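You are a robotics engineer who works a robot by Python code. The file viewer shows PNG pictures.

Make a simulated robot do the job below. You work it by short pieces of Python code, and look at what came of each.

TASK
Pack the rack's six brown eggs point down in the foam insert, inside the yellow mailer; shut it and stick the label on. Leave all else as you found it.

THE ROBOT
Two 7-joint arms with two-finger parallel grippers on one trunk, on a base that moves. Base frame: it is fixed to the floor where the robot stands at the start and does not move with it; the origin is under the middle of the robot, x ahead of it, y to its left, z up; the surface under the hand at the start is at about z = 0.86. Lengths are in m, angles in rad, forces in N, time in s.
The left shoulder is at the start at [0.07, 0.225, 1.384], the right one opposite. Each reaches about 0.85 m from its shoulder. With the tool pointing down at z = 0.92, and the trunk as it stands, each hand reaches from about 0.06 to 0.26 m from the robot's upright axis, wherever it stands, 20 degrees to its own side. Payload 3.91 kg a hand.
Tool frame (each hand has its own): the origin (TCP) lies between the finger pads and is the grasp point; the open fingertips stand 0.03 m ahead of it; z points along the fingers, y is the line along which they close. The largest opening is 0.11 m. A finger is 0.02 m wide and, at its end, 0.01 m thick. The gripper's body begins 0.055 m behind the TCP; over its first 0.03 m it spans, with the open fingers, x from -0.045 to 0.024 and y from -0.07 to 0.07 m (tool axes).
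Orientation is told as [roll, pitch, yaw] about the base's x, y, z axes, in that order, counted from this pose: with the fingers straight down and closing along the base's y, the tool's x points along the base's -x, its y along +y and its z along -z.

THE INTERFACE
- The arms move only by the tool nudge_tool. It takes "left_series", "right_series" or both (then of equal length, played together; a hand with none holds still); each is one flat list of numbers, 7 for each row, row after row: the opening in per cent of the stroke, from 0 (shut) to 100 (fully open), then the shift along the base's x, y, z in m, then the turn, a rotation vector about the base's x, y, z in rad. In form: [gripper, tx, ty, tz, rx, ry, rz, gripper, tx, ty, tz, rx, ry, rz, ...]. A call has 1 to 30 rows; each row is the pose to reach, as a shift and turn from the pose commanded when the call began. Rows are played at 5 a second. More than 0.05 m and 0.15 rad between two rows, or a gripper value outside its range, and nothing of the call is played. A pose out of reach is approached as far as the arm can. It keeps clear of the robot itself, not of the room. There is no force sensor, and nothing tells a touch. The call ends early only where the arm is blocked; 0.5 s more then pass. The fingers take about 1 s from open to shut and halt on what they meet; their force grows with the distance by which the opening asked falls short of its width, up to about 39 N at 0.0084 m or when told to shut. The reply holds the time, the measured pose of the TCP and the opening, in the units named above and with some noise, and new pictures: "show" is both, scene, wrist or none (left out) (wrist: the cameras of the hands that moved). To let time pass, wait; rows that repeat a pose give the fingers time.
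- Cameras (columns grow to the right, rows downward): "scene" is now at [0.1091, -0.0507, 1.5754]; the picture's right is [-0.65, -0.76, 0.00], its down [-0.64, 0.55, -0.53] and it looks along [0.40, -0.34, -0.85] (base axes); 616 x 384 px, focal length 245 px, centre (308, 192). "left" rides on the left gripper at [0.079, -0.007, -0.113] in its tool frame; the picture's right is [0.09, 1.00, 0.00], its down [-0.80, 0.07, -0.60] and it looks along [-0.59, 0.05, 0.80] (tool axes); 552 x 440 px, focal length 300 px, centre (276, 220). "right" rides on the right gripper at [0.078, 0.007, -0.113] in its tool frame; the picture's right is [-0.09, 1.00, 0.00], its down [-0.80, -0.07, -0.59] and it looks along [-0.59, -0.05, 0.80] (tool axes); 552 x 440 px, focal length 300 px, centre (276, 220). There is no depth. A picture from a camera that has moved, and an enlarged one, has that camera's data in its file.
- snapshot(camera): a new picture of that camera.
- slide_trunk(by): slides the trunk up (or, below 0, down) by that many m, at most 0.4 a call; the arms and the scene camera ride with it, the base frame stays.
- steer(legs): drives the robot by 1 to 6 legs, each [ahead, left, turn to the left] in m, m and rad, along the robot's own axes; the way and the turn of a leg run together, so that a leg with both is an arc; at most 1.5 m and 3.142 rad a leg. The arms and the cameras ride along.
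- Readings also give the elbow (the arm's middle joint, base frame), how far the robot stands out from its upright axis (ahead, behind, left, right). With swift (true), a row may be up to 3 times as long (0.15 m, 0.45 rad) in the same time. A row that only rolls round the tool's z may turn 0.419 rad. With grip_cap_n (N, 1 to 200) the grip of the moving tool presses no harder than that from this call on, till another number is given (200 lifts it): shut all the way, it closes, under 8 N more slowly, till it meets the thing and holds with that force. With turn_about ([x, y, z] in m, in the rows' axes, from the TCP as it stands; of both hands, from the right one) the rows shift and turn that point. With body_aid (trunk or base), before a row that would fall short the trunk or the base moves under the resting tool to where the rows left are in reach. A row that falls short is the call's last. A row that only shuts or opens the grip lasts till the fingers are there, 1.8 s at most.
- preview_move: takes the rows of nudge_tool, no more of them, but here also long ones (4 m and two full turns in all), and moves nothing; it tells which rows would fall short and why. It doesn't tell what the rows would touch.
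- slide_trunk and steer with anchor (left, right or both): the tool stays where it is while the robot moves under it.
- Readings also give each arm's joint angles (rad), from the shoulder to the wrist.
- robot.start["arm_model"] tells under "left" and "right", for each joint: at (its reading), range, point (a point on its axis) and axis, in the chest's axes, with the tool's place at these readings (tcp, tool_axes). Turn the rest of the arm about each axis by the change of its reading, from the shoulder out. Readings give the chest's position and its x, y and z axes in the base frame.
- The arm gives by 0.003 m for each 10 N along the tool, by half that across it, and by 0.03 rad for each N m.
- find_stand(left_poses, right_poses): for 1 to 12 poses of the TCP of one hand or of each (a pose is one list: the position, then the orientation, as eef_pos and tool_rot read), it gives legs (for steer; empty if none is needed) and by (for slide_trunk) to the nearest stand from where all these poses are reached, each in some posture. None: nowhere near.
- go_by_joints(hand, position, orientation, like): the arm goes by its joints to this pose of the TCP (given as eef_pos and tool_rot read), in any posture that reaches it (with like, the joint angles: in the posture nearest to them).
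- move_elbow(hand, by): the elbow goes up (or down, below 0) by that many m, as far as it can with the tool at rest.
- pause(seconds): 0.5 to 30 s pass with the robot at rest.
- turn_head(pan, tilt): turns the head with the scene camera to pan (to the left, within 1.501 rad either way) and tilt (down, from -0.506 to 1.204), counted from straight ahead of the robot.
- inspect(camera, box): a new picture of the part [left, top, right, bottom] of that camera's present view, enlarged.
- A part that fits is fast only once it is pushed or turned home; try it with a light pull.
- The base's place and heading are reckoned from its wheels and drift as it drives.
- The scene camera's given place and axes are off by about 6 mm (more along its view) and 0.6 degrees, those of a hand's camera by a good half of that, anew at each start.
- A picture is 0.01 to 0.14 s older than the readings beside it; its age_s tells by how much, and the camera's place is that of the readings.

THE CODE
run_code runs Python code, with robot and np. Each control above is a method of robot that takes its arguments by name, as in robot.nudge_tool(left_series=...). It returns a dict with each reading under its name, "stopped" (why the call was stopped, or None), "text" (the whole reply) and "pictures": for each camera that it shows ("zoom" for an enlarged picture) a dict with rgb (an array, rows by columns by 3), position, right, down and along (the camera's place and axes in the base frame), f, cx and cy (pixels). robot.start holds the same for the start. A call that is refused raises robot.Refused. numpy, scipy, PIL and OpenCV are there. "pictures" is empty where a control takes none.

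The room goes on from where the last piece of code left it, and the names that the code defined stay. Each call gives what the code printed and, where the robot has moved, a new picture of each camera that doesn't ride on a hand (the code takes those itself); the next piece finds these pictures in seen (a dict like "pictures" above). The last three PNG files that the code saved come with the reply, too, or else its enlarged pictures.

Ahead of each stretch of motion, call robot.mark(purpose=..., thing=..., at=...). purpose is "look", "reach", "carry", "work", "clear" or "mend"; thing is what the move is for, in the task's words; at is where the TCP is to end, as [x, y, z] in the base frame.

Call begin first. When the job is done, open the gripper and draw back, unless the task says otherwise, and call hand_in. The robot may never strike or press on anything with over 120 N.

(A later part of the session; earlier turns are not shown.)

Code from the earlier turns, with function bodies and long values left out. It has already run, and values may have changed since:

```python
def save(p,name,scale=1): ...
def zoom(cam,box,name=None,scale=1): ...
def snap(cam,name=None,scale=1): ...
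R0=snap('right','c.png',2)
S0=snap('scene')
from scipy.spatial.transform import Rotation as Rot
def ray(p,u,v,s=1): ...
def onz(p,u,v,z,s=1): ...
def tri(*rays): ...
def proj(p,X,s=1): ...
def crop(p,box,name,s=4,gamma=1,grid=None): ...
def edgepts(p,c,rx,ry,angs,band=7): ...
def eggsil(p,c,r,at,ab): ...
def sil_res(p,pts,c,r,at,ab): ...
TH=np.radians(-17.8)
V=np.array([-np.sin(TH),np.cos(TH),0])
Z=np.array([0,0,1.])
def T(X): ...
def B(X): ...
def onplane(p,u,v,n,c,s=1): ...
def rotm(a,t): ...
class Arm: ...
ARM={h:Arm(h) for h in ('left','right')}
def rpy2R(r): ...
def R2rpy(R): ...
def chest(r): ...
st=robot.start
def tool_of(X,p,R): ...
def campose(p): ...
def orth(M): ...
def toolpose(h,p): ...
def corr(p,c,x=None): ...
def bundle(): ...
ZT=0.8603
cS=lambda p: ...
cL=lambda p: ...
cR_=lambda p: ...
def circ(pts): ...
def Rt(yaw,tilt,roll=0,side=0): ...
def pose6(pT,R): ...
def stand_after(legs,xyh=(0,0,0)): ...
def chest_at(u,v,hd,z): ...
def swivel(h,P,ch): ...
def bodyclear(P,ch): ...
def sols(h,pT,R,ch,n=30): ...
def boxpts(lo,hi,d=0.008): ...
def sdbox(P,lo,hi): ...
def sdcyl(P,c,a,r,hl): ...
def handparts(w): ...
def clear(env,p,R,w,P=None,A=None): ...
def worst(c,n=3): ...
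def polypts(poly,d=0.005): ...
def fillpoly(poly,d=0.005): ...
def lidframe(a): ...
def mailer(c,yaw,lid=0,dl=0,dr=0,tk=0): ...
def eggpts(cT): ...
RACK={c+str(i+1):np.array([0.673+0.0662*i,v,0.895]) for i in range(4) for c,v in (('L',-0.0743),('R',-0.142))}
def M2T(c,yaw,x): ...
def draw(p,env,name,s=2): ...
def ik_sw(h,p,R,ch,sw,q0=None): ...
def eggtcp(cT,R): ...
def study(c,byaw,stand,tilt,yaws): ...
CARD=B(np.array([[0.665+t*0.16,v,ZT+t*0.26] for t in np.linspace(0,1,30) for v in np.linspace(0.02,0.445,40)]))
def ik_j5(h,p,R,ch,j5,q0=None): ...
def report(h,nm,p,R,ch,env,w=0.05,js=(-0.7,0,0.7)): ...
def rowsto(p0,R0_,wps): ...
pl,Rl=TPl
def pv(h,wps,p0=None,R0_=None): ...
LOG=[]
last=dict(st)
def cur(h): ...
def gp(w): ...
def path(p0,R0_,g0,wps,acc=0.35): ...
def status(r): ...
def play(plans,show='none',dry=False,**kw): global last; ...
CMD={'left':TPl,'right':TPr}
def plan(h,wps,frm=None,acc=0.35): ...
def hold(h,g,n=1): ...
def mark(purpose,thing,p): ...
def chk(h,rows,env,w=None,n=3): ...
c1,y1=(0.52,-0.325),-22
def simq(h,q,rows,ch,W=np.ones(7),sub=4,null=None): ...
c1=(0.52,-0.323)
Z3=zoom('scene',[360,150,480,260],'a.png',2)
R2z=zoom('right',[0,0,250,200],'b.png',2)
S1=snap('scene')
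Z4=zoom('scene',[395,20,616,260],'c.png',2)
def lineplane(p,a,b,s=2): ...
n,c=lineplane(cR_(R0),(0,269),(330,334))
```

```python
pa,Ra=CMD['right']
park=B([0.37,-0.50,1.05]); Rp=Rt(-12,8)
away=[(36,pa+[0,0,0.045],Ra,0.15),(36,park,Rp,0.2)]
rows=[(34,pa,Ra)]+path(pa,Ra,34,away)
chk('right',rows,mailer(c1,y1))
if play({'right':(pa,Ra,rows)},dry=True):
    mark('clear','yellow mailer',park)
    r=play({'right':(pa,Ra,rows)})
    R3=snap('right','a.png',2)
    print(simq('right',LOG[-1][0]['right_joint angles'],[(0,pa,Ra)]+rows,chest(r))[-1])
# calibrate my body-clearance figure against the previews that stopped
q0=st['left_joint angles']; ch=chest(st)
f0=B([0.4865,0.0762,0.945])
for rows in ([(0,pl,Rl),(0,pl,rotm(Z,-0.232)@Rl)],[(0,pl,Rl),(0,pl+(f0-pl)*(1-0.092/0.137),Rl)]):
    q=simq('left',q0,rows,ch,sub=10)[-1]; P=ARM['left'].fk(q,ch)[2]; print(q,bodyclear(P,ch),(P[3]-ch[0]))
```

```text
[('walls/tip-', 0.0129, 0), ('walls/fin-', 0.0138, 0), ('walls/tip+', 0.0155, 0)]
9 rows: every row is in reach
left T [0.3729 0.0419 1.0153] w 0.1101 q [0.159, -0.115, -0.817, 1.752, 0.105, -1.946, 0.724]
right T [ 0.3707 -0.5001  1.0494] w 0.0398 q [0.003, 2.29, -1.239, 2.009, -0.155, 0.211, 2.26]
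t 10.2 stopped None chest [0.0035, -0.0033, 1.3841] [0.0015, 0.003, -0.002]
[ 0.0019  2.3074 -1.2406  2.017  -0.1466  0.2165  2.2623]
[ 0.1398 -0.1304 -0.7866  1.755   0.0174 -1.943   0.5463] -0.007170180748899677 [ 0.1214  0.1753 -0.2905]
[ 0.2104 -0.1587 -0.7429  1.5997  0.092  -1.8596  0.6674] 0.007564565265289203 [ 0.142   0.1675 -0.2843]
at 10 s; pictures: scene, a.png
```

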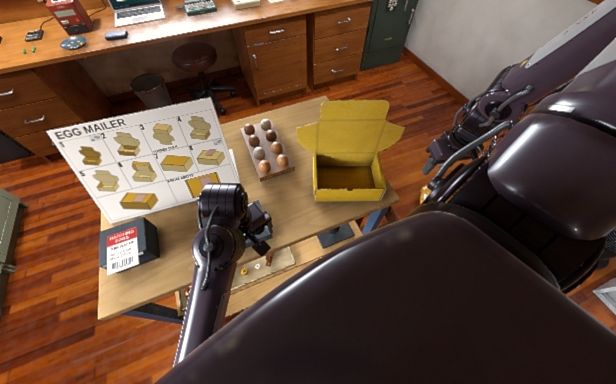

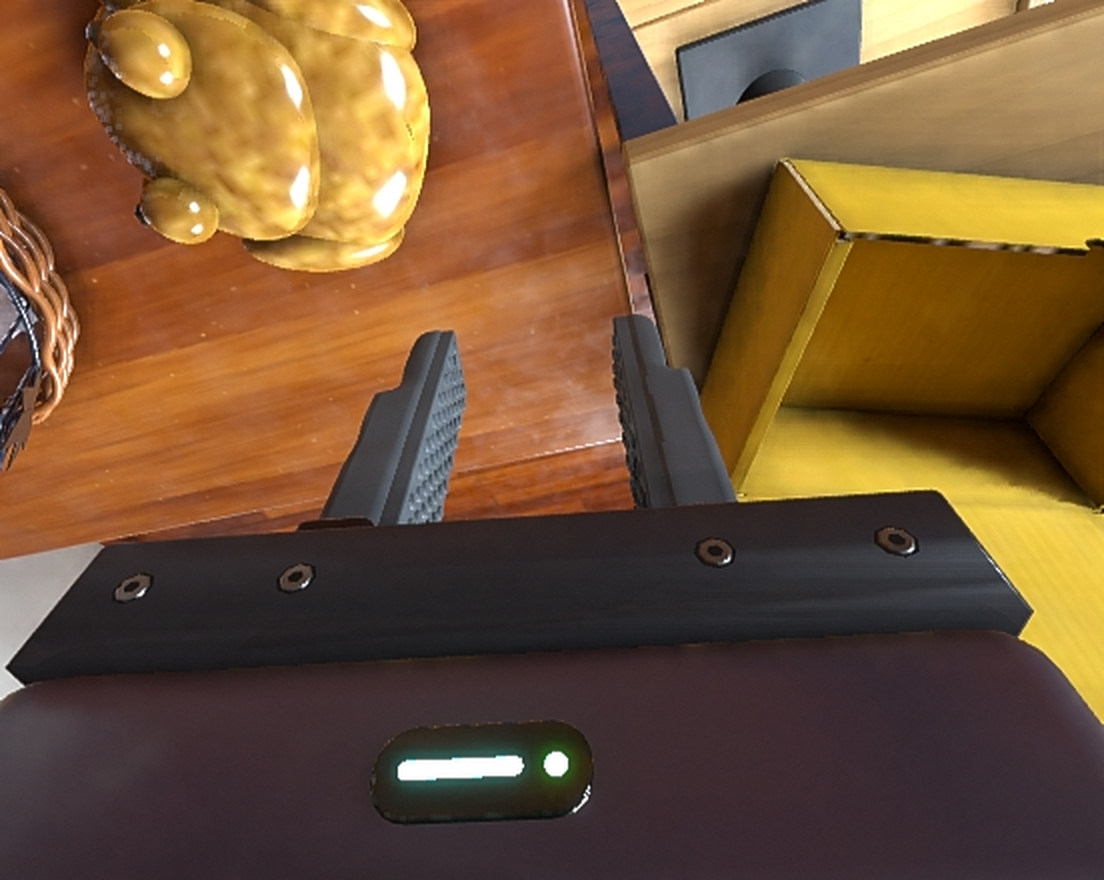

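```python
print('ear',T(onplane(cR_(R3),140,50,V,-0.64,2)),T(onplane(cR_(R3),175,210,V,-0.64,2)))
def sim_anchor(h,q,s0,s1,n=20):
    a=ARM[h]; ch0=chest_at(*s0); x,R,_,_=a.fk(q,ch0); rows=[]
    for s in np.linspace(0,1,n+1):
        cp,cR=chest_at(*(np.array(s0)+(np.array(s1)-s0)*s)); M=ch0[1]@cR.T; rows.append((0,ch0[0]+M@(x-cp),M@R))
    return simq(h,q,rows,ch0,sub=2),ch0
def summ(h,Q,ch,env=None,w=0.05,nm=''):
    a=ARM[h]; m=np.minimum(Q-a.rng[:,0],a.rng[:,1]-Q); F=[a.fk(q,ch) for q in Q]; bc=min(bodyclear(f[2],ch) for f in F)
    s=f'{nm:8s} j{m.min(0).argmin()+1} {m.min():.2f} j2min {Q[:,1].min():.2f} body {bc:.3f} dq {abs(np.diff(Q,axis=0)).max() if len(Q)>1 else 0:.2f} sw {swivel(h,F[-1][2],ch):.0f} q {np.round(Q[-1],2)}'
    if env:
        out={}
        for x,R,P,A in F:
            for k,v in clear(env,x,R,w,P,A).items():
                if k[0]=='walls' and k[1][:3] in('fin','tip'): continue
                out[k]=min(out.get(k,9),v)
        s+=str(worst(out,2))
    print(s)
def egg_out(e,Re,hole,Rb,byaw,cB):
    """waypoints from the rack to above a pocket"""
    p=eggtcp(e,Re); up=eggtcp(e+[0,0,0.062],Re); top=eggtcp(hole+[0,0,0.08],Rb)
    mid=M2T(cB,byaw,[-0.005,0.175,0]); mid[2]=0.995
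    Rm=Rot.from_rotvec(0.7*Rot.from_matrix(Rb@Re.T).as_rotvec()).as_matrix()@Re
    wp=[(up,Re,0.1)]
    if e[0]>0.70: wp.append((eggtcp([0.675,max(e[1],-0.105),0.985],Rot.from_rotvec(0.3*Rot.from_matrix(Rb@Re.T).as_rotvec()).as_matrix()@Re),Rot.from_rotvec(0.3*Rot.from_matrix(Rb@Re.T).as_rotvec()).as_matrix()@Re,0.2))
    wp+=[(eggtcp(mid,Rm),Rm,0.2),(top,Rb,0.2)]
    return p,wp
def fullsim(hd,z,tilt=25,v=-0.16,order=None):
    s0=(0.0,-0.001,17.7,1.384); s1=(0.105,v,0,1.384); s2=(0.105,v,hd,z)
    Q,ch=sim_anchor('left',last['left_joint angles'],s0,s1); summ('left',Q,ch,nm='anchorL'); q=Q[-1]
    Qr,ch=sim_anchor('right',last['right_joint angles'],s0,s1); summ('right',Qr,ch,nm='anchorR')
    Qr,ch=sim_anchor('right',Qr[-1],s1,s2); summ('right',Qr,ch,nm='anchorR2')
    ch=chest_at(*s1); env=mailer(c1,y1); env['card']=CARD
    def go(q,ch,wps,nm):
        x,R,_,_=ARM['left'].fk(q,ch); rows=path(x,R,50,[(50,*w) for w in wps]); Q=simq('left',q,[(0,x,R)]+rows,ch,sub=2); summ('left',Q,ch,env,nm=nm); return Q[-1]
    Rf=Rt(-89.5,0); f=B([0.4865,0.0762,0.906])
    q=go(q,ch,[(f+[0,0,.04],Rf,.2),(f,Rf,.1)],'foam'); q=go(q,ch,[(f+[0,0,.09],Rf,.2)],'lift')
    ch=chest_at(*s2); Rf=Rt(y1-90,0); f=B(M2T(c1,y1,[0.003,0,0.049]))
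    q=go(q,ch,[(f+[0,0,.087],Rf,.2),(f,Rf,.1)],'foam in'); q=go(q,ch,[(f+[0,0,.05],Rf,.2),(B(M2T(c1,y1,[-0.015,0.1,0.15])),Rt(y1-45,15),.2)],'foam out')
    Rb=Rt(y1,tilt); back=None
    for k,yaw,hx,hy in order:
        Re=Rt(yaw,tilt); hole=M2T(c1,y1,[hx,hy,0.044]); p,wp=egg_out(RACK[k],Re,hole,Rb,y1,c1)
        q=go(q,ch,(back or [])+wp[:-1][::-1]+[(p,Re,.1)],k); q=go(q,ch,wp+[(eggtcp(hole,Rb),Rb,.1)],'  in'); back=[wp[-1]]
order=[('L1',-15,.034,-.0607),('R1',-25,-.028,-.0607),('R2',-15,.034,0),('R3',-10,-.028,0),('L3',0,.034,.0607),('L4',5,-.028,.0607)]
fullsim(-22,1.384,order=order)
```

```text
ear [ 0.2885 -0.64    0.868 ] [ 0.3357 -0.64    0.9131]
anchorL  j6 0.03 j2min -0.08 body 0.001 dq 0.05 sw 9 q [-0.57  0.24 -0.21  2.46  0.29 -1.86  0.34]
anchorR  j4 -0.00 j2min 2.15 body 0.195 dq 0.06 sw 139 q [-0.2   2.15 -0.5   2.52 -0.61 -0.25  2.55]
anchorR2 j4 0.01 j2min 2.08 body 0.187 dq 0.07 sw 133 q [-0.89  2.43  0.44  2.29 -0.72 -0.11  2.68]
foam     j4 0.06 j2min -0.06 body 0.046 dq 0.13 sw -1 q [-0.21 -0.03  0.08  1.87 -0.19 -1.65 -1.46][('card/fin+', 0.1427), ('card/tip+', 0.1443)]
lift     j6 0.09 j2min -0.08 body 0.041 dq 0.08 sw -5 q [-0.16 -0.08  0.1   2.08 -0.19 -1.91 -1.49][('card/tip+', 0.1459), ('card/fin+', 0.1462)]
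foam in  j6 0.09 j2min -0.14 body 0.017 dq 0.10 sw -1 q [ 0.18 -0.11 -0.49  1.42 -0.12 -1.64 -0.95][('tuck/j6', 0.0105), ('lid/rail', 0.0137)]
foam out j6 0.17 j2min -0.13 body 0.017 dq 0.11 sw -9 q [-0.1  -0.1  -0.24  2.01  0.14 -1.72 -0.71][('tuck/j6', 0.011), ('lid/rail', 0.0137)]
L1       j2 0.24 j2min -0.16 body 0.018 dq 0.12 sw -12 q [-0.08 -0.16  0.21  1.76  0.25 -1.2  -0.39][('dustL/rail', 0.0457), ('dustL/tip-', 0.0471)]
  in     j2 0.25 j2min -0.15 body 0.021 dq 0.18 sw 19 q [ 0.29  0.01 -1.    1.44  0.51 -1.33  0.5 ][('lid/tip+', 0.0249), ('lid/tip-', 0.0249)]
R1       j2 0.24 j2min -0.16 body 0.016 dq 0.17 sw -13 q [-0.03 -0.16  0.09  1.69  0.23 -1.21 -0.42][('dustL/rail', 0.0112), ('dustL/fin-', 0.0139)]
  in     j2 0.25 j2min -0.15 body 0.019 dq 0.21 sw 26 q [ 0.29  0.14 -1.2   1.61  0.55 -1.41  0.66][('dustL/rail', 0.0111), ('dustL/fin-', 0.0141)]
R2       j2 0.30 j2min -0.10 body 0.038 dq 0.20 sw -8 q [ 0.18 -0.1   0.07  1.45  0.34 -1.17 -0.3 ][('dustL/rail', 0.0169), ('dustL/j6', 0.027)]
  in     j2 0.31 j2min -0.09 body 0.041 dq 0.17 sw 15 q [ 0.18  0.1  -0.86  1.59  0.54 -1.31  0.33][('dustL/rail', 0.0169), ('lid/tip+', 0.0249)]
R3       j2 0.34 j2min -0.07 body 0.047 dq 0.17 sw -7 q [ 0.41 -0.07  0.11  1.16  0.34 -1.1  -0.23][('dustL/j5', 0.0194), ('lid/tip+', 0.0249)]
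  in     j2 0.34 j2min -0.06 body 0.035 dq 0.19 sw 23 q [ 0.17  0.26 -1.07  1.76  0.61 -1.37  0.49][('dustL/j5', 0.0223), ('walls/rail', 0.0317)]
L3       j2 0.37 j2min -0.03 body 0.039 dq 0.18 sw -7 q [ 0.36 -0.03  0.19  1.23  0.41 -1.11 -0.21][('card/rail', 0.0372), ('walls/rail', 0.0441)]
  in     j4 0.37 j2min -0.02 body 0.040 dq 0.16 sw 9 q [ 0.04  0.11 -0.66  1.7   0.57 -1.27  0.11][('lid/tip+', 0.0249), ('lid/tip-', 0.0249)]
L4       j4 0.38 j2min 0.04 body 0.045 dq 0.15 sw -6 q [ 0.64  0.04  0.2   0.82  0.38 -0.99 -0.1 ][('lid/tip-', 0.0249), ('lid/tip+', 0.0249)]
  in     j4 0.39 j2min 0.04 body 0.032 dq 0.19 sw 15 q [-0.03  0.28 -0.84  1.86  0.66 -1.3   0.22][('walls/rail', 0.0317), ('card/rail', 0.0383)]
at 10 s; pictures: none, as the robot has not moved
```

```python
def fullsim(h1,hd,z,tilt=25,v=-0.16,order=None,j5=-0.5,u1=0.10):
    s0=(0.0,-0.001,17.7,1.384); s1=(u1,v,h1,1.384); s2=(0.105,v,hd,z)
    Q,ch=sim_anchor('left',last['left_joint angles'],s0,s1); summ('left',Q,ch,nm='anchorL'); q=Q[-1]
    Qr,ch=sim_anchor('right',last['right_joint angles'],s0,s1); summ('right',Qr,ch,nm='anchorR')
    Qr,ch=sim_anchor('right',Qr[-1],s1,s2); summ('right',Qr,ch,nm='anchorR2')
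    ch=chest_at(*s1); env=mailer(c1,y1); env['card']=CARD
    def go(q,ch,wps,nm):
        x,R,_,_=ARM['left'].fk(q,ch); rows=path(x,R,50,[(50,*w) for w in wps]); Q=simq('left',q,[(0,x,R)]+rows,ch,sub=2); summ('left',Q,ch,env,nm=nm); return Q[-1]
    Rf=Rt(-89.5,0); f=B([0.4865,0.0762,0.906])
    q=go(q,ch,[(f+[0,0,.04],Rf,.2),(f,Rf,.1)],'foam'); q=go(q,ch,[(f+[0,0,.09],Rf,.2)],'lift')
    ch=chest_at(*s2); print(T(ARM['left'].fk(q,ch)[0])); Rf=Rt(y1-90,0); f=B(M2T(c1,y1,[0.003,0,0.049]))
    q=go(q,ch,[(f+[0,0,.087],Rf,.2),(f,Rf,.1)],'foam in'); q=go(q,ch,[(f+[0,0,.05],Rf,.2),(B(M2T(c1,y1,[-0.015,0.1,0.15])),Rt(y1-45,15),.2)],'foam out')
    Rb=Rt(y1,tilt); back=None
    for i,(k,yaw,hx,hy) in enumerate(order):
        Re=Rt(yaw,tilt); hole=M2T(c1,y1,[hx,hy,0.044]); p,wp=egg_out(RACK[k],Re,hole,Rb,y1,c1)
        q=go(q,ch,(back or [])+wp[:-1][::-1]+[(p,Re,.1)],k)
        if i==0 and j5 is not None: q=ik_j5('left',p,Re,ch,j5,q)[0]
        q=go(q,ch,wp+[(eggtcp(hole,Rb),Rb,.1)],'  in'); back=[wp[-1]]
fullsim(9,-29,1.384,order=order,u1=0.09)
```

```text
anchorL  j6 0.03 j2min -0.09 body 0.000 dq 0.03 sw 5 q [-0.34  0.2  -0.34  2.32  0.18 -1.93  0.37]
anchorR  j4 -0.03 j2min 2.28 body 0.203 dq 0.03 sw 151 q [-0.04  2.28 -0.87  2.54 -0.4  -0.25  2.48]
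anchorR2 j4 -0.02 j2min 2.04 body 0.178 dq 0.13 sw 133 q [-0.99  2.57  0.59  2.2  -0.73 -0.06  2.67]
foam     j6 0.05 j2min -0.09 body 0.034 dq 0.13 sw -3 q [-0.04 -0.03 -0.06  1.69 -0.37 -1.67 -1.3 ][('card/fin+', 0.1427), ('card/tip+', 0.1443)]
lift     j6 0.08 j2min -0.12 body 0.026 dq 0.08 sw -9 q [-0.   -0.12 -0.01  1.9  -0.37 -1.93 -1.36][('card/tip+', 0.1459), ('card/fin+', 0.1462)]
[ 0.5629 -0.218   0.996 ]
foam in  j6 0.08 j2min -0.12 body 0.023 dq 0.14 sw -1 q [ 0.1  -0.06 -0.36  1.54 -0.22 -1.66 -0.86][('tuck/j6', 0.0098), ('dustL/rail', 0.012)]
foam out j6 0.15 j2min -0.14 body 0.020 dq 0.10 sw -12 q [-0.19 -0.14 -0.07  2.1   0.02 -1.71 -0.65][('tuck/j6', 0.0098), ('lid/rail', 0.0137)]
L1       j2 0.21 j2min -0.20 body 0.012 dq 0.13 sw -12 q [-0.14 -0.2   0.38  1.84  0.14 -1.2  -0.34][('dustL/rail', 0.0457), ('dustL/tip-', 0.0471)]
  in     j4 0.29 j2min -0.06 body 0.054 dq 0.17 sw 33 q [ 0.38  0.23 -0.94  1.56 -0.36 -1.38  1.42][('lid/tip+', 0.0249), ('lid/tip-', 0.0249)]
R1       j4 0.28 j2min -0.03 body 0.057 dq 0.17 sw 18 q [-0.13  0.21  0.12  1.76 -0.53 -1.16  0.57][('dustL/rail', 0.0112), ('dustL/fin-', 0.0139)]
  in     j4 0.26 j2min -0.03 body 0.059 dq 0.19 sw 36 q [ 0.35  0.31 -1.06  1.72 -0.42 -1.44  1.61][('dustL/rail', 0.0111), ('dustL/fin-', 0.0141)]
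R2       j4 0.28 j2min -0.06 body 0.050 dq 0.18 sw 20 q [ 0.07  0.27  0.05  1.55 -0.43 -1.17  0.67][('dustL/rail', 0.0169), ('dustL/j6', 0.0267)]
  in     j4 0.29 j2min -0.07 body 0.050 dq 0.17 sw 34 q [ 0.27  0.36 -0.81  1.7  -0.4  -1.35  1.36][('dustL/rail', 0.0169), ('lid/tip+', 0.0249)]
R3       j4 0.29 j2min -0.01 body 0.064 dq 0.17 sw 21 q [ 0.28  0.31 -0.    1.28 -0.39 -1.12  0.7 ][('lid/tip+', 0.0249), ('lid/tip-', 0.0249)]
  in     j4 0.28 j2min -0.01 body 0.065 dq 0.18 sw 40 q [ 0.25  0.47 -0.95  1.85 -0.46 -1.39  1.58][('walls/rail', 0.0317), ('dustL/rail', 0.038)]
L3       j4 0.29 j2min 0.00 body 0.067 dq 0.17 sw 23 q [ 0.2   0.35  0.1   1.35 -0.39 -1.15  0.79][('card/rail', 0.0372), ('walls/rail', 0.0441)]
  in     j4 0.29 j2min 0.01 body 0.068 dq 0.15 sw 36 q [ 0.12  0.45 -0.63  1.8  -0.44 -1.3   1.28][('lid/tip+', 0.0249), ('lid/tip-', 0.0249)]
L4       j4 0.29 j2min 0.05 body 0.077 dq 0.14 sw 24 q [ 0.46  0.4  -0.02  1.   -0.33 -1.07  0.82][('lid/tip+', 0.0249), ('lid/tip-', 0.0249)]
  in     j4 0.29 j2min 0.05 body 0.076 dq 0.18 sw 45 q [ 0.11  0.6  -0.8   1.96 -0.48 -1.32  1.52][('walls/rail', 0.0317), ('card/j5', 0.0364)]
at 10 s; pictures: none, as the robot has not moved
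```

```python
def leg_to(u,v,hd):
    x,y,h=last['robot x, y, heading']; X=B([u,v,0]); t=TH+np.radians(hd)-h
    d=np.array([[np.cos(h),np.sin(h)],[-np.sin(h),np.cos(h)]])@(X[:2]-[x,y])
    M=np.array([[np.sin(t),-(1-np.cos(t))],[1-np.cos(t),np.sin(t)]])/t if abs(t)>1e-6 else np.eye(2)
    a,l=np.linalg.solve(M,d); return [float(a),float(l),float(t)]
Lpre=snap('left'); ZfLpre=zoom('left',[150,120,390,280])
leg=leg_to(0.097,-0.16,9); print(leg,stand_after([leg],last['robot x, y, heading']))
mark('reach','foam insert',B([0.4865,0.0762,0.906]))
r=robot.steer(legs=[leg],anchor='left'); last=r; print(r['text'])
L1=snap('left','a.png',2); R4=snap('right','b.png',2)
```

```text
[0.05624921679239073, -0.18134740352730613, -0.151588974175501] (array([ 0.097, -0.16 ]), np.float64(9.0))
t: 13.8
left_eef_pos: [0.368, -0.0785, 1.0155]
left_tool_rot: [-0.001, -0.002, -0.004]
left_gripper_width: 0.1101
left_joint angles: [-0.164, 0.168, -0.548, 2.189, 0.141, -1.96, 0.538]
left_elbow: [0.0974, 0.1344, 1.0894]
right_eef_pos: [0.1684, -0.7317, 1.0484]
right_tool_rot: [-0.003, -0.135, -0.623]
right_gripper_width: 0.0398
right_joint angles: [0.003, 2.288, -1.237, 2.004, -0.157, 0.213, 2.26]
right_elbow: [0.0623, -0.5969, 1.5638]
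trunk travel left (down, up): [-0.879, 0.061]
robot x, y, heading: [0.0293, -0.123, -0.099]
stands out: [0.378, 0.265, 0.333, 0.646]
chest position: [0.0342, -0.1288, 1.3825]
chest axes: [[0.9947, -0.1031, -0.0018], [0.1031, 0.9947, 0.002], [0.0016, -0.0022, 1.0]]
head pan, tilt: [-0.709, 1.011]
cut short: leg 1
at 14 s; pictures: scene, a.png, b.png
```

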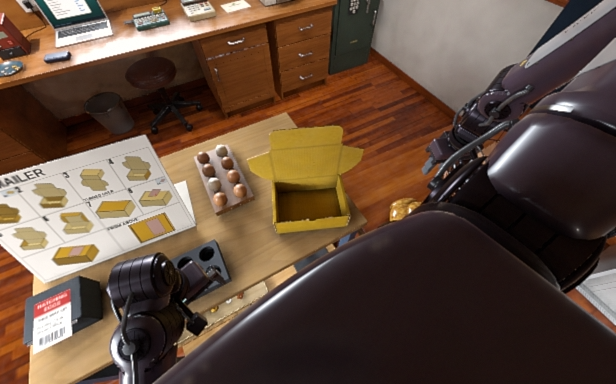

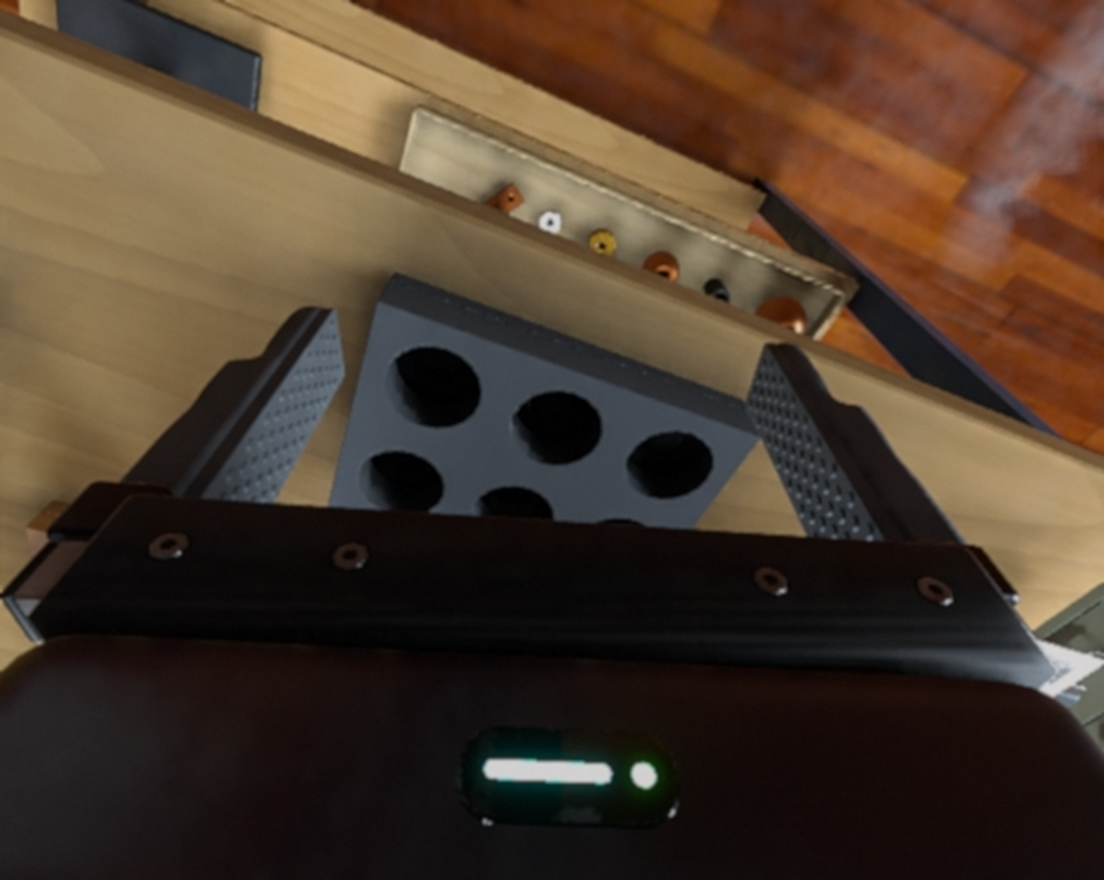

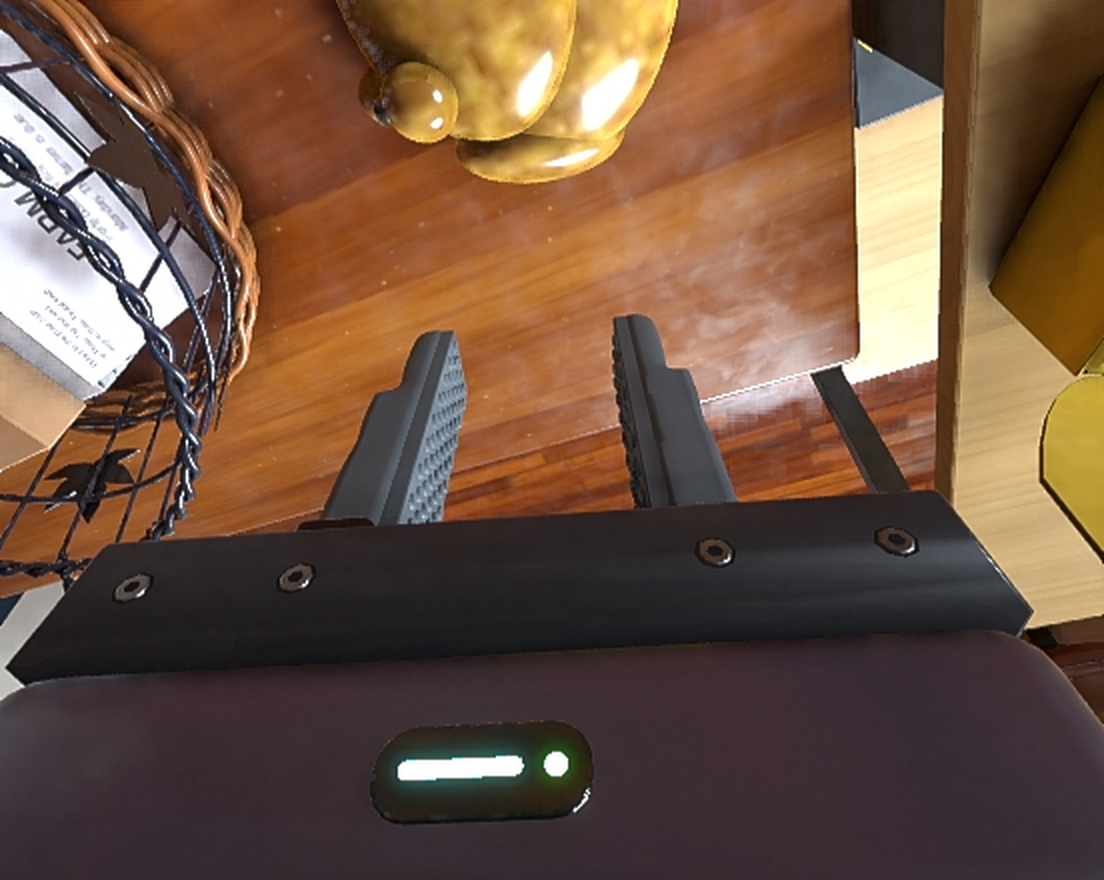

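```python
Zp1=zoom('left',[180,160,370,265]); crop(Zp1,[0,0,552,440],'a.png',2,0.5)
Zs=zoom('scene',[155,225,255,305],'b.png',2)
print(T([*last['robot x, y, heading'][:2],0]),np.degrees(last['robot x, y, heading'][2]-TH))
for z in (0.76,0.85,0.9): print(z,[T(onz(cR_(R4),*uv,z,2)) for uv in [(258,290),(190,420),(100,250),(0,150)]])
print(T(onz(cR_(R3),78,330,0.76,2)),T(onz(cR_(R4),858,358,0.75,2)), T(R4['position']))
```

```text
[ 0.0655 -0.1082  0.    ] 12.12771782820485
0.76 [array([ 0.4261, -0.8881,  0.76  ]), array([ 0.5028, -1.0315,  0.76  ]), array([ 0.3592, -0.9655,  0.76  ]), array([ 0.2888, -0.9644,  0.76  ])]
0.85 [array([ 0.3967, -0.823 ,  0.85  ]), array([ 0.4557, -0.9332,  0.85  ]), array([ 0.3454, -0.8825,  0.85  ]), array([ 0.2913, -0.8817,  0.85  ])]
0.9 [array([ 0.3804, -0.7869,  0.9   ]), array([ 0.4295, -0.8786,  0.9   ]), array([ 0.3377, -0.8364,  0.9   ]), array([ 0.2927, -0.8357,  0.9   ])]
[ 0.4253 -0.8862  0.76  ] [ 0.6731 -0.4876  0.75  ] [ 0.297  -0.6107  1.149 ]
at 14 s; pictures: a.png, b.png
```

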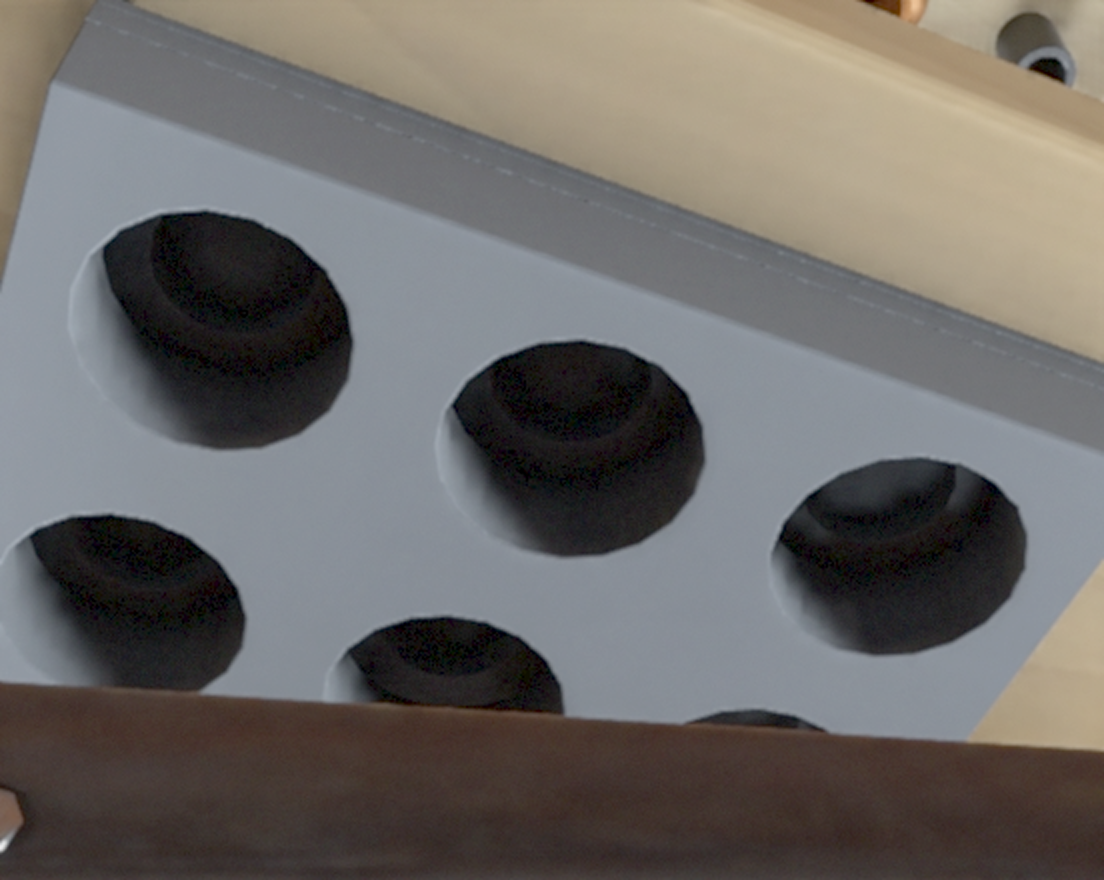

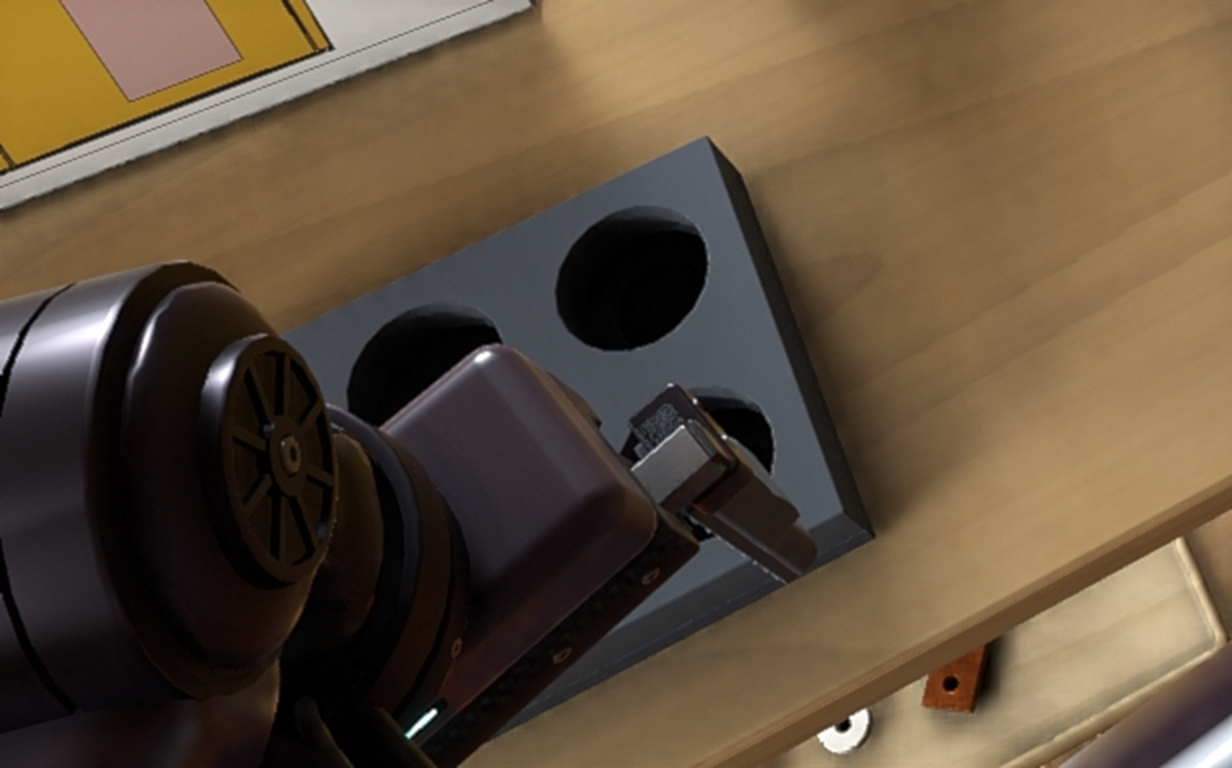

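```python
h=0.8935; HS=[]
for e in [[(68,312),(200,209),(353,340),(230,449),(305,252),(125,405)],[(436,440),(575,339),(705,445),(570,557),(675,380),(475,520)],[(770,565),(918,458),(1026,545),(876,655),(998,485),(988,615)],[(100,514),(244,620),(205,555),(203,690),(30,532)],[(326,695),(450,616),(562,700),(525,640),(365,640)]]:
    HS.append(circ([T(onz(cL(Zp1),*uv,h,2)) for uv in e])); print('hole',HS[-1])
print('scene: BR top',T(onz(cS(Zs),707,136,h,2)),'FR top',T(onz(cS(Zs),843,513,h,2)),'FR bot',T(onz(cS(Zs),873,536,ZT,2)),'left cam FR top',T(onz(cL(Zp1),52,80,h,2)))
print(circ([T(onz(cS(Zs),*uv,h,2)) for uv in [(556,290),(650,205),(708,260),(615,351),(590,228),(680,322)]]))
fc=(HS[1][:2]+HS[4][:2])/2; print(fc)
Rf=Rt(-89.5,0); f=B([*fc,0.9055])
P2=plan('left',[(42,f+[0,0,.045],Rf,.2),(42,f,Rf,.08)])
ch=chest(last); env=mailer(c1,y1); env['card']=CARD
Q=simq('left',last['left_joint angles'],[(0,*P2[:2])]+P2[2]+[(0,f+[0,0,.045],Rf),(0,f+[0,0,.09],Rf)],ch); summ('left',Q,ch,env); print(Q[::2])
play({'left':(P2[0],P2[1],P2[2]+[(0,f+[0,0,.045],Rf),(0,f+[0,0,.09],Rf)])},dry=True)
```

```text
hole [0.4571 0.0154 0.0219]
hole [0.4567 0.0764 0.022 ]
hole [0.4563 0.1373 0.0219]
hole [0.5206 0.0156 0.0224]
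hole [0.5189 0.0772 0.0218]
scene: BR top [ 0.5519 -0.0173  0.8935] FR top [ 0.4241 -0.0178  0.8935] FR bot [ 0.4253 -0.0178  0.8603] left cam FR top [ 0.4247 -0.0174  0.8935]
[0.5194 0.0153 0.022 ]
[0.4878 0.0768]
         j6 0.04 j2min -0.17 body 0.009 dq 0.13 sw -11 q [ 0.08 -0.17 -0.15  1.79 -0.46 -1.92 -1.17][('card/fin+', 0.1447), ('card/tip+', 0.1465)]
[[-0.1611  0.1581 -0.5381  2.1822  0.1292 -1.9608  0.4941]
 [-0.1442  0.1089 -0.4891  2.1462  0.068  -1.9637  0.2752]
 [-0.1192  0.0513 -0.4307  2.0989 -0.0101 -1.9646  0.0152]
 [-0.0897 -0.0028 -0.3734  2.0472 -0.0917 -1.9621 -0.2372]
 [-0.056  -0.052  -0.317   1.9899 -0.1767 -1.9549 -0.4816]
 [-0.0186 -0.0944 -0.2615  1.9252 -0.2652 -1.9409 -0.7172]
 [ 0.0214 -0.1261 -0.2082  1.8478 -0.3577 -1.9134 -0.9414]
 [ 0.0578 -0.1291 -0.1683  1.738  -0.4498 -1.8417 -1.1271]
 [ 0.0581 -0.0865 -0.1868  1.6473 -0.4605 -1.7364 -1.123 ]
 [ 0.0613 -0.0537 -0.2106  1.5807 -0.4539 -1.6597 -1.104 ]
 [ 0.0778 -0.1684 -0.1476  1.786  -0.4615 -1.9219 -1.1711]]
21 rows: left hand would fall short: row 2, 3, 4, 5, 6, 7, 8, 9, 10, 11, 12, 13, 14, 15, 16, 17, 18, 19, 20, 21 (row 2: the arm would meet the robot's body; short by 0.005 m and 0.07 rad; another posture of the arm reaches the last pose; with body_aid the robot looks for a place from which the rows are in reach)
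at 14 s; pictures: scene
```

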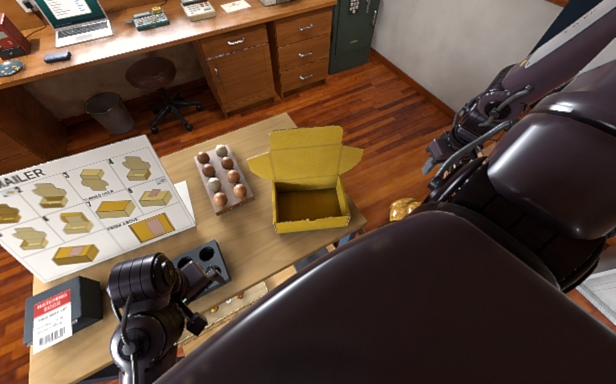

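```python
CAMP=boxpts([.062,-.02,-.14],[.102,.02,-.097],0.01)
def camclear(x,R,P,A):
    X=CAMP@R.T+x; a=P[4]-P[3];L=np.linalg.norm(a)
    return min(sdcyl(X,P[4],A[4],.042,.05).min(),sdcyl(X,(P[3]+P[4])/2,a/L,.045,L/2).min())
for q in ([0.1398,-0.1304,-0.7866,1.755,0.0174,-1.943,0.5463],[0.2104,-0.1587,-0.7429,1.5997,0.092,-1.8596,0.6674],[-0.1611,0.1581,-0.5381,2.1822,0.1292,-1.9608,0.4941],last['left_joint angles'],st['left_joint angles'],[0,0,0,1.5,0,-1.7,0],[0,0,0,1.5,0,-1.5,0]):
    print(round(camclear(*ARM['left'].fk(np.array(q),ch)),4))
p0,R0l=cur('left')
for tl in (8,14,20):
    wps=[(75,B([0.42,0.055,1.0]),rotm(V,-np.radians(tl))@Rt(5,0),.2),(50,B([0.475,0.072,0.975]),rotm(V,-np.radians(tl))@Rt(-55,0),.2),(42,f+[0,0,.04],Rf,.2),(42,f,Rf,.08)]
    P2=plan('left',wps,(p0,R0l)); rows=P2[2]+[(0,f+[0,0,.045],Rf),(0,f+[0,0,.088],Rf)]
    Q=simq('left',last['left_joint angles'],[(0,p0,R0l)]+rows,ch); summ('left',Q,ch,env); print(np.round([camclear(*ARM['left'].fk(q,ch)) for q in Q],3))
    play({'left':(p0,R0l,rows)},dry=True)
```

```text
-0.0265
-0.0192
-0.0281
-0.0271
-0.0158
-0.0123
0.0042
         j6 0.08 j2min -0.20 body 0.001 dq 0.14 sw -13 q [ 0.08 -0.2  -0.11  1.77 -0.57 -1.93 -1.11][('card/fin+', 0.1447), ('card/tip+', 0.1465)]
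[-0.025 -0.023 -0.019 -0.016 -0.016 -0.015 -0.015 -0.015 -0.013 -0.013 -0.011 -0.011 -0.009 -0.003  0.002  0.005  0.005  0.005  0.005  0.005  0.005]
21 rows: left hand would fall short: row 4, 5, 6, 7, 8, 9, 10, 11, 12, 13, 14, 15, 16, 17, 18, 19, 20, 21 (row 4: the arm would meet the robot's body; short by 0.013 m and 0.14 rad; another posture of the arm reaches the last pose; with body_aid the robot looks for a place from which the rows are in reach)
         j6 0.07 j2min -0.22 body -0.004 dq 0.14 sw -15 q [ 0.08 -0.22 -0.08  1.77 -0.63 -1.93 -1.07][('card/fin+', 0.1447), ('card/tip+', 0.1465)]
[-0.025 -0.021 -0.012 -0.007 -0.004 -0.003 -0.002 -0.002 -0.003 -0.003 -0.003 -0.003 -0.006 -0.007 -0.004  0.     0.003  0.002  0.003  0.003  0.003
  0.003]
22 rows: every row is in reach
         j6 0.06 j2min -0.26 body -0.014 dq 0.15 sw -18 q [ 0.09 -0.26 -0.04  1.75 -0.74 -1.95 -1.01][('card/fin+', 0.1447), ('card/tip+', 0.1465)]
[-0.024 -0.02  -0.009  0.001  0.004  0.006  0.007  0.007  0.007  0.006  0.005  0.005  0.004  0.001 -0.005 -0.009 -0.004 -0.002 -0.002 -0.003 -0.003
 -0.002 -0.   ]
23 rows: every row is in reach
at 14 s; pictures: scene
```

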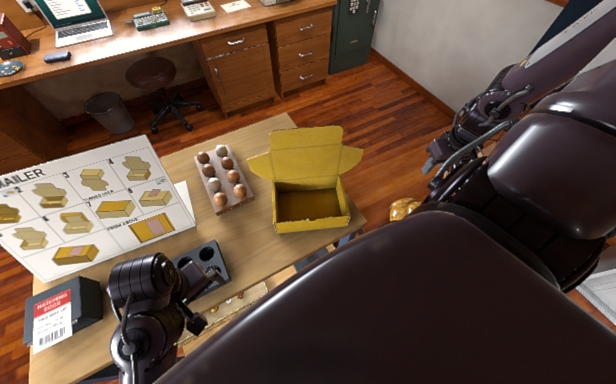

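```python
tl=14
wps=[(75,B([0.42,0.055,1.0]),rotm(V,-np.radians(tl))@Rt(5,0),.2),(50,B([0.475,0.072,0.975]),rotm(V,-np.radians(tl))@Rt(-55,0),.2),(42,f+[0,0,.04],Rf,.2),(42,f,Rf,.08)]
P2=plan('left',wps,(p0,R0l))
mark('reach','foam insert',f)
r=play({'left':(p0,R0l,P2[2]+[(0,f,Rf)])},grip_cap_n=15)
L2=snap('left','a.png',2); tp=toolpose('left',L2); print(T(tp[0]),np.degrees(Rot.from_matrix(tp[1]@Rf.T).as_rotvec()))
Zs=zoom('scene',[130,215,255,315],'b.png',2)
```

```text
left T [0.487  0.0752 0.9055] w 0.017 q [0.073, -0.073, -0.169, 1.564, -0.614, -1.67, -0.981]
right T [ 0.3838 -0.6451  1.0485] w 0.0398 q [0.003, 2.29, -1.239, 2.007, -0.154, 0.213, 2.26]
t 21.1 stopped None chest [0.0349, -0.1297, 1.3832] [0.0293, -0.1231, -0.099]
[0.4873 0.0777 0.904 ] [0.0536 0.3417 0.1043]
at 21 s; pictures: scene, a.png, b.png
```

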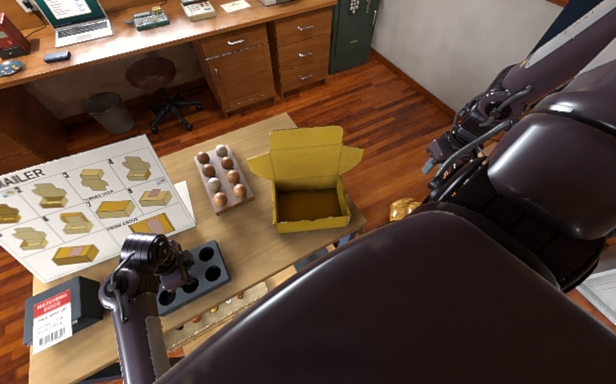

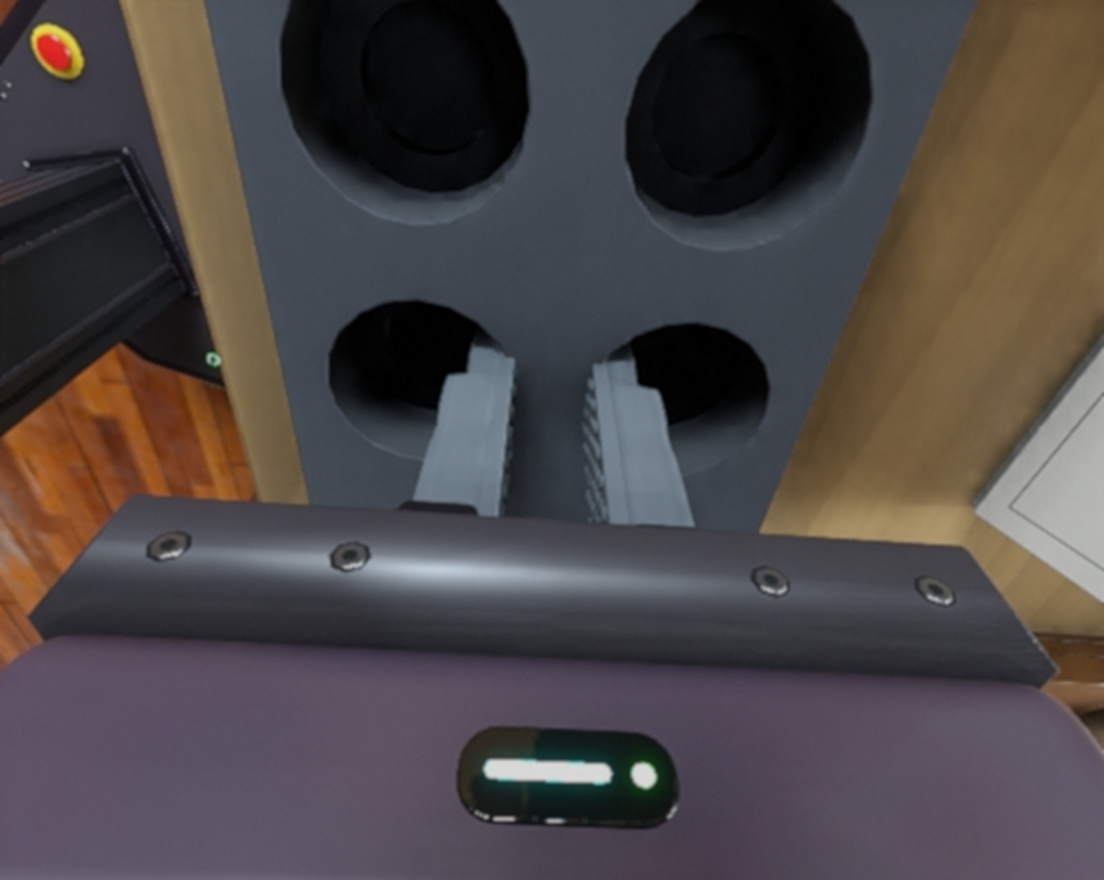

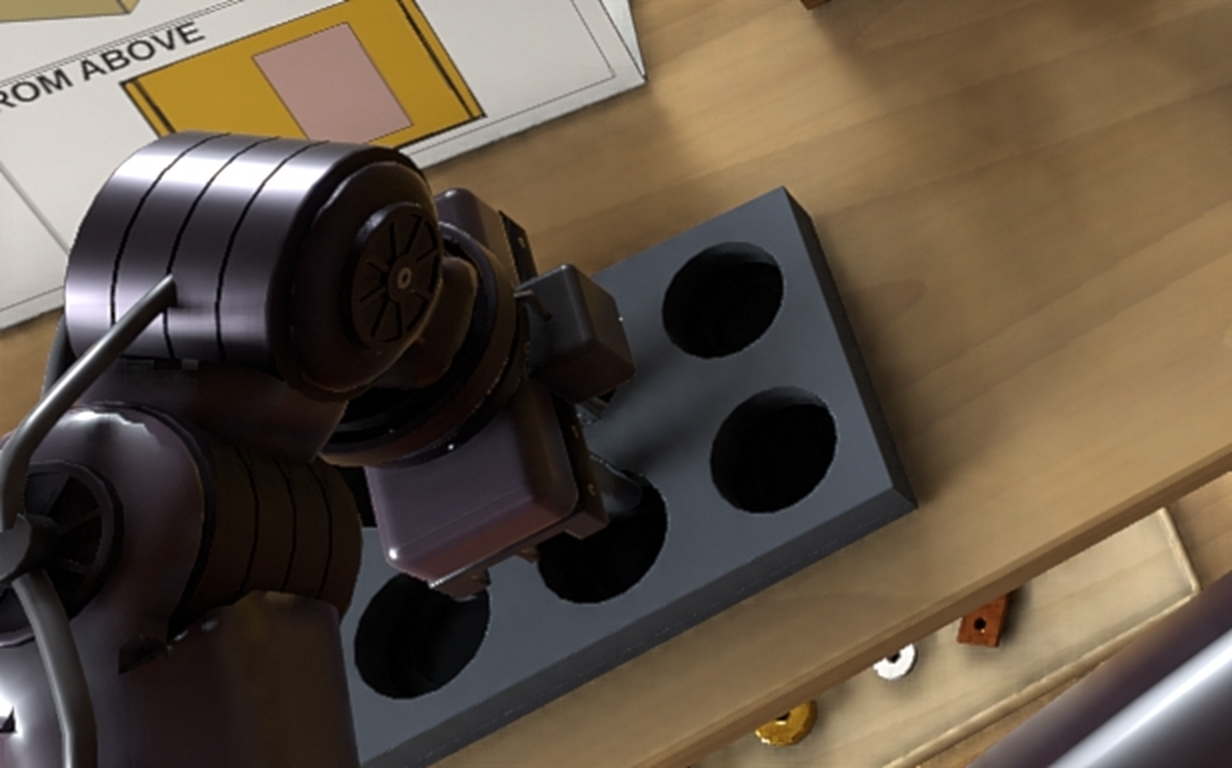

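```python
h=0.8935
for e in [[(280,55),(330,180),(425,224),(505,182),(529,95)],[(626,130),(660,228),(725,249),(800,220),(871,90)],[(329,370),(350,320),(410,300),(470,320),(360,430)],[(690,323),(745,342),(768,385),(745,440),(640,335)]]:
    print('hole',circ([T(onz(cL(L2),*uv,h,2)) for uv in e]))
print('edges',[T(onz(cL(L2),*uv,h,2)) for uv in [(205,0),(306,500),(975,0),(762,530)]])
print('scene',T(onz(cS(Zs),782,185,h,2)),T(onz(cS(Zs),893,486,h,2)))
print(T(L2['position']), last['left_eef_pos'],last['left_tool_rot'],tp[0],R2rpy(tp[1]))
x,R,P,A=ARM['left'].fk(last['left_joint angles'],chest(last)); print(x,R2rpy(R))
tr_=cur('right'); print(tr_[0],last['right_eef_pos'])
Zc=zoom('scene',[115,200,185,250],'a.png',2)
Zb=zoom('scene',[240,120,370,240],'b.png',2)
Ze=zoom('scene',[180,140,280,220],'c.png',2)
```

```text
hole [0.4558 0.1382 0.0219]
hole [0.5171 0.139  0.0219]
hole [0.456  0.0781 0.0215]
hole [0.5182 0.079  0.0213]
edges [array([0.4232, 0.1494, 0.8935]), array([0.4232, 0.0377, 0.8935]), array([0.5493, 0.1614, 0.8935]), array([0.5513, 0.0393, 0.8935])]
scene [ 0.5529 -0.0165  0.8935] [ 0.425  -0.0178  0.8935]
[0.4802 0.1562 1.0168] [0.4867, -0.0773, 0.9055] [-0.004, -0.001, -1.87] [ 0.4877 -0.075   0.904 ] [-0.006  -0.0009 -1.8709]
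[ 0.4842 -0.0753  0.9062] [-0.0031 -0.0028 -1.8703]
[ 0.1673 -0.7324  1.0476] [0.1682, -0.7315, 1.0485]
at 21 s; pictures: a.png, b.png, c.png
```

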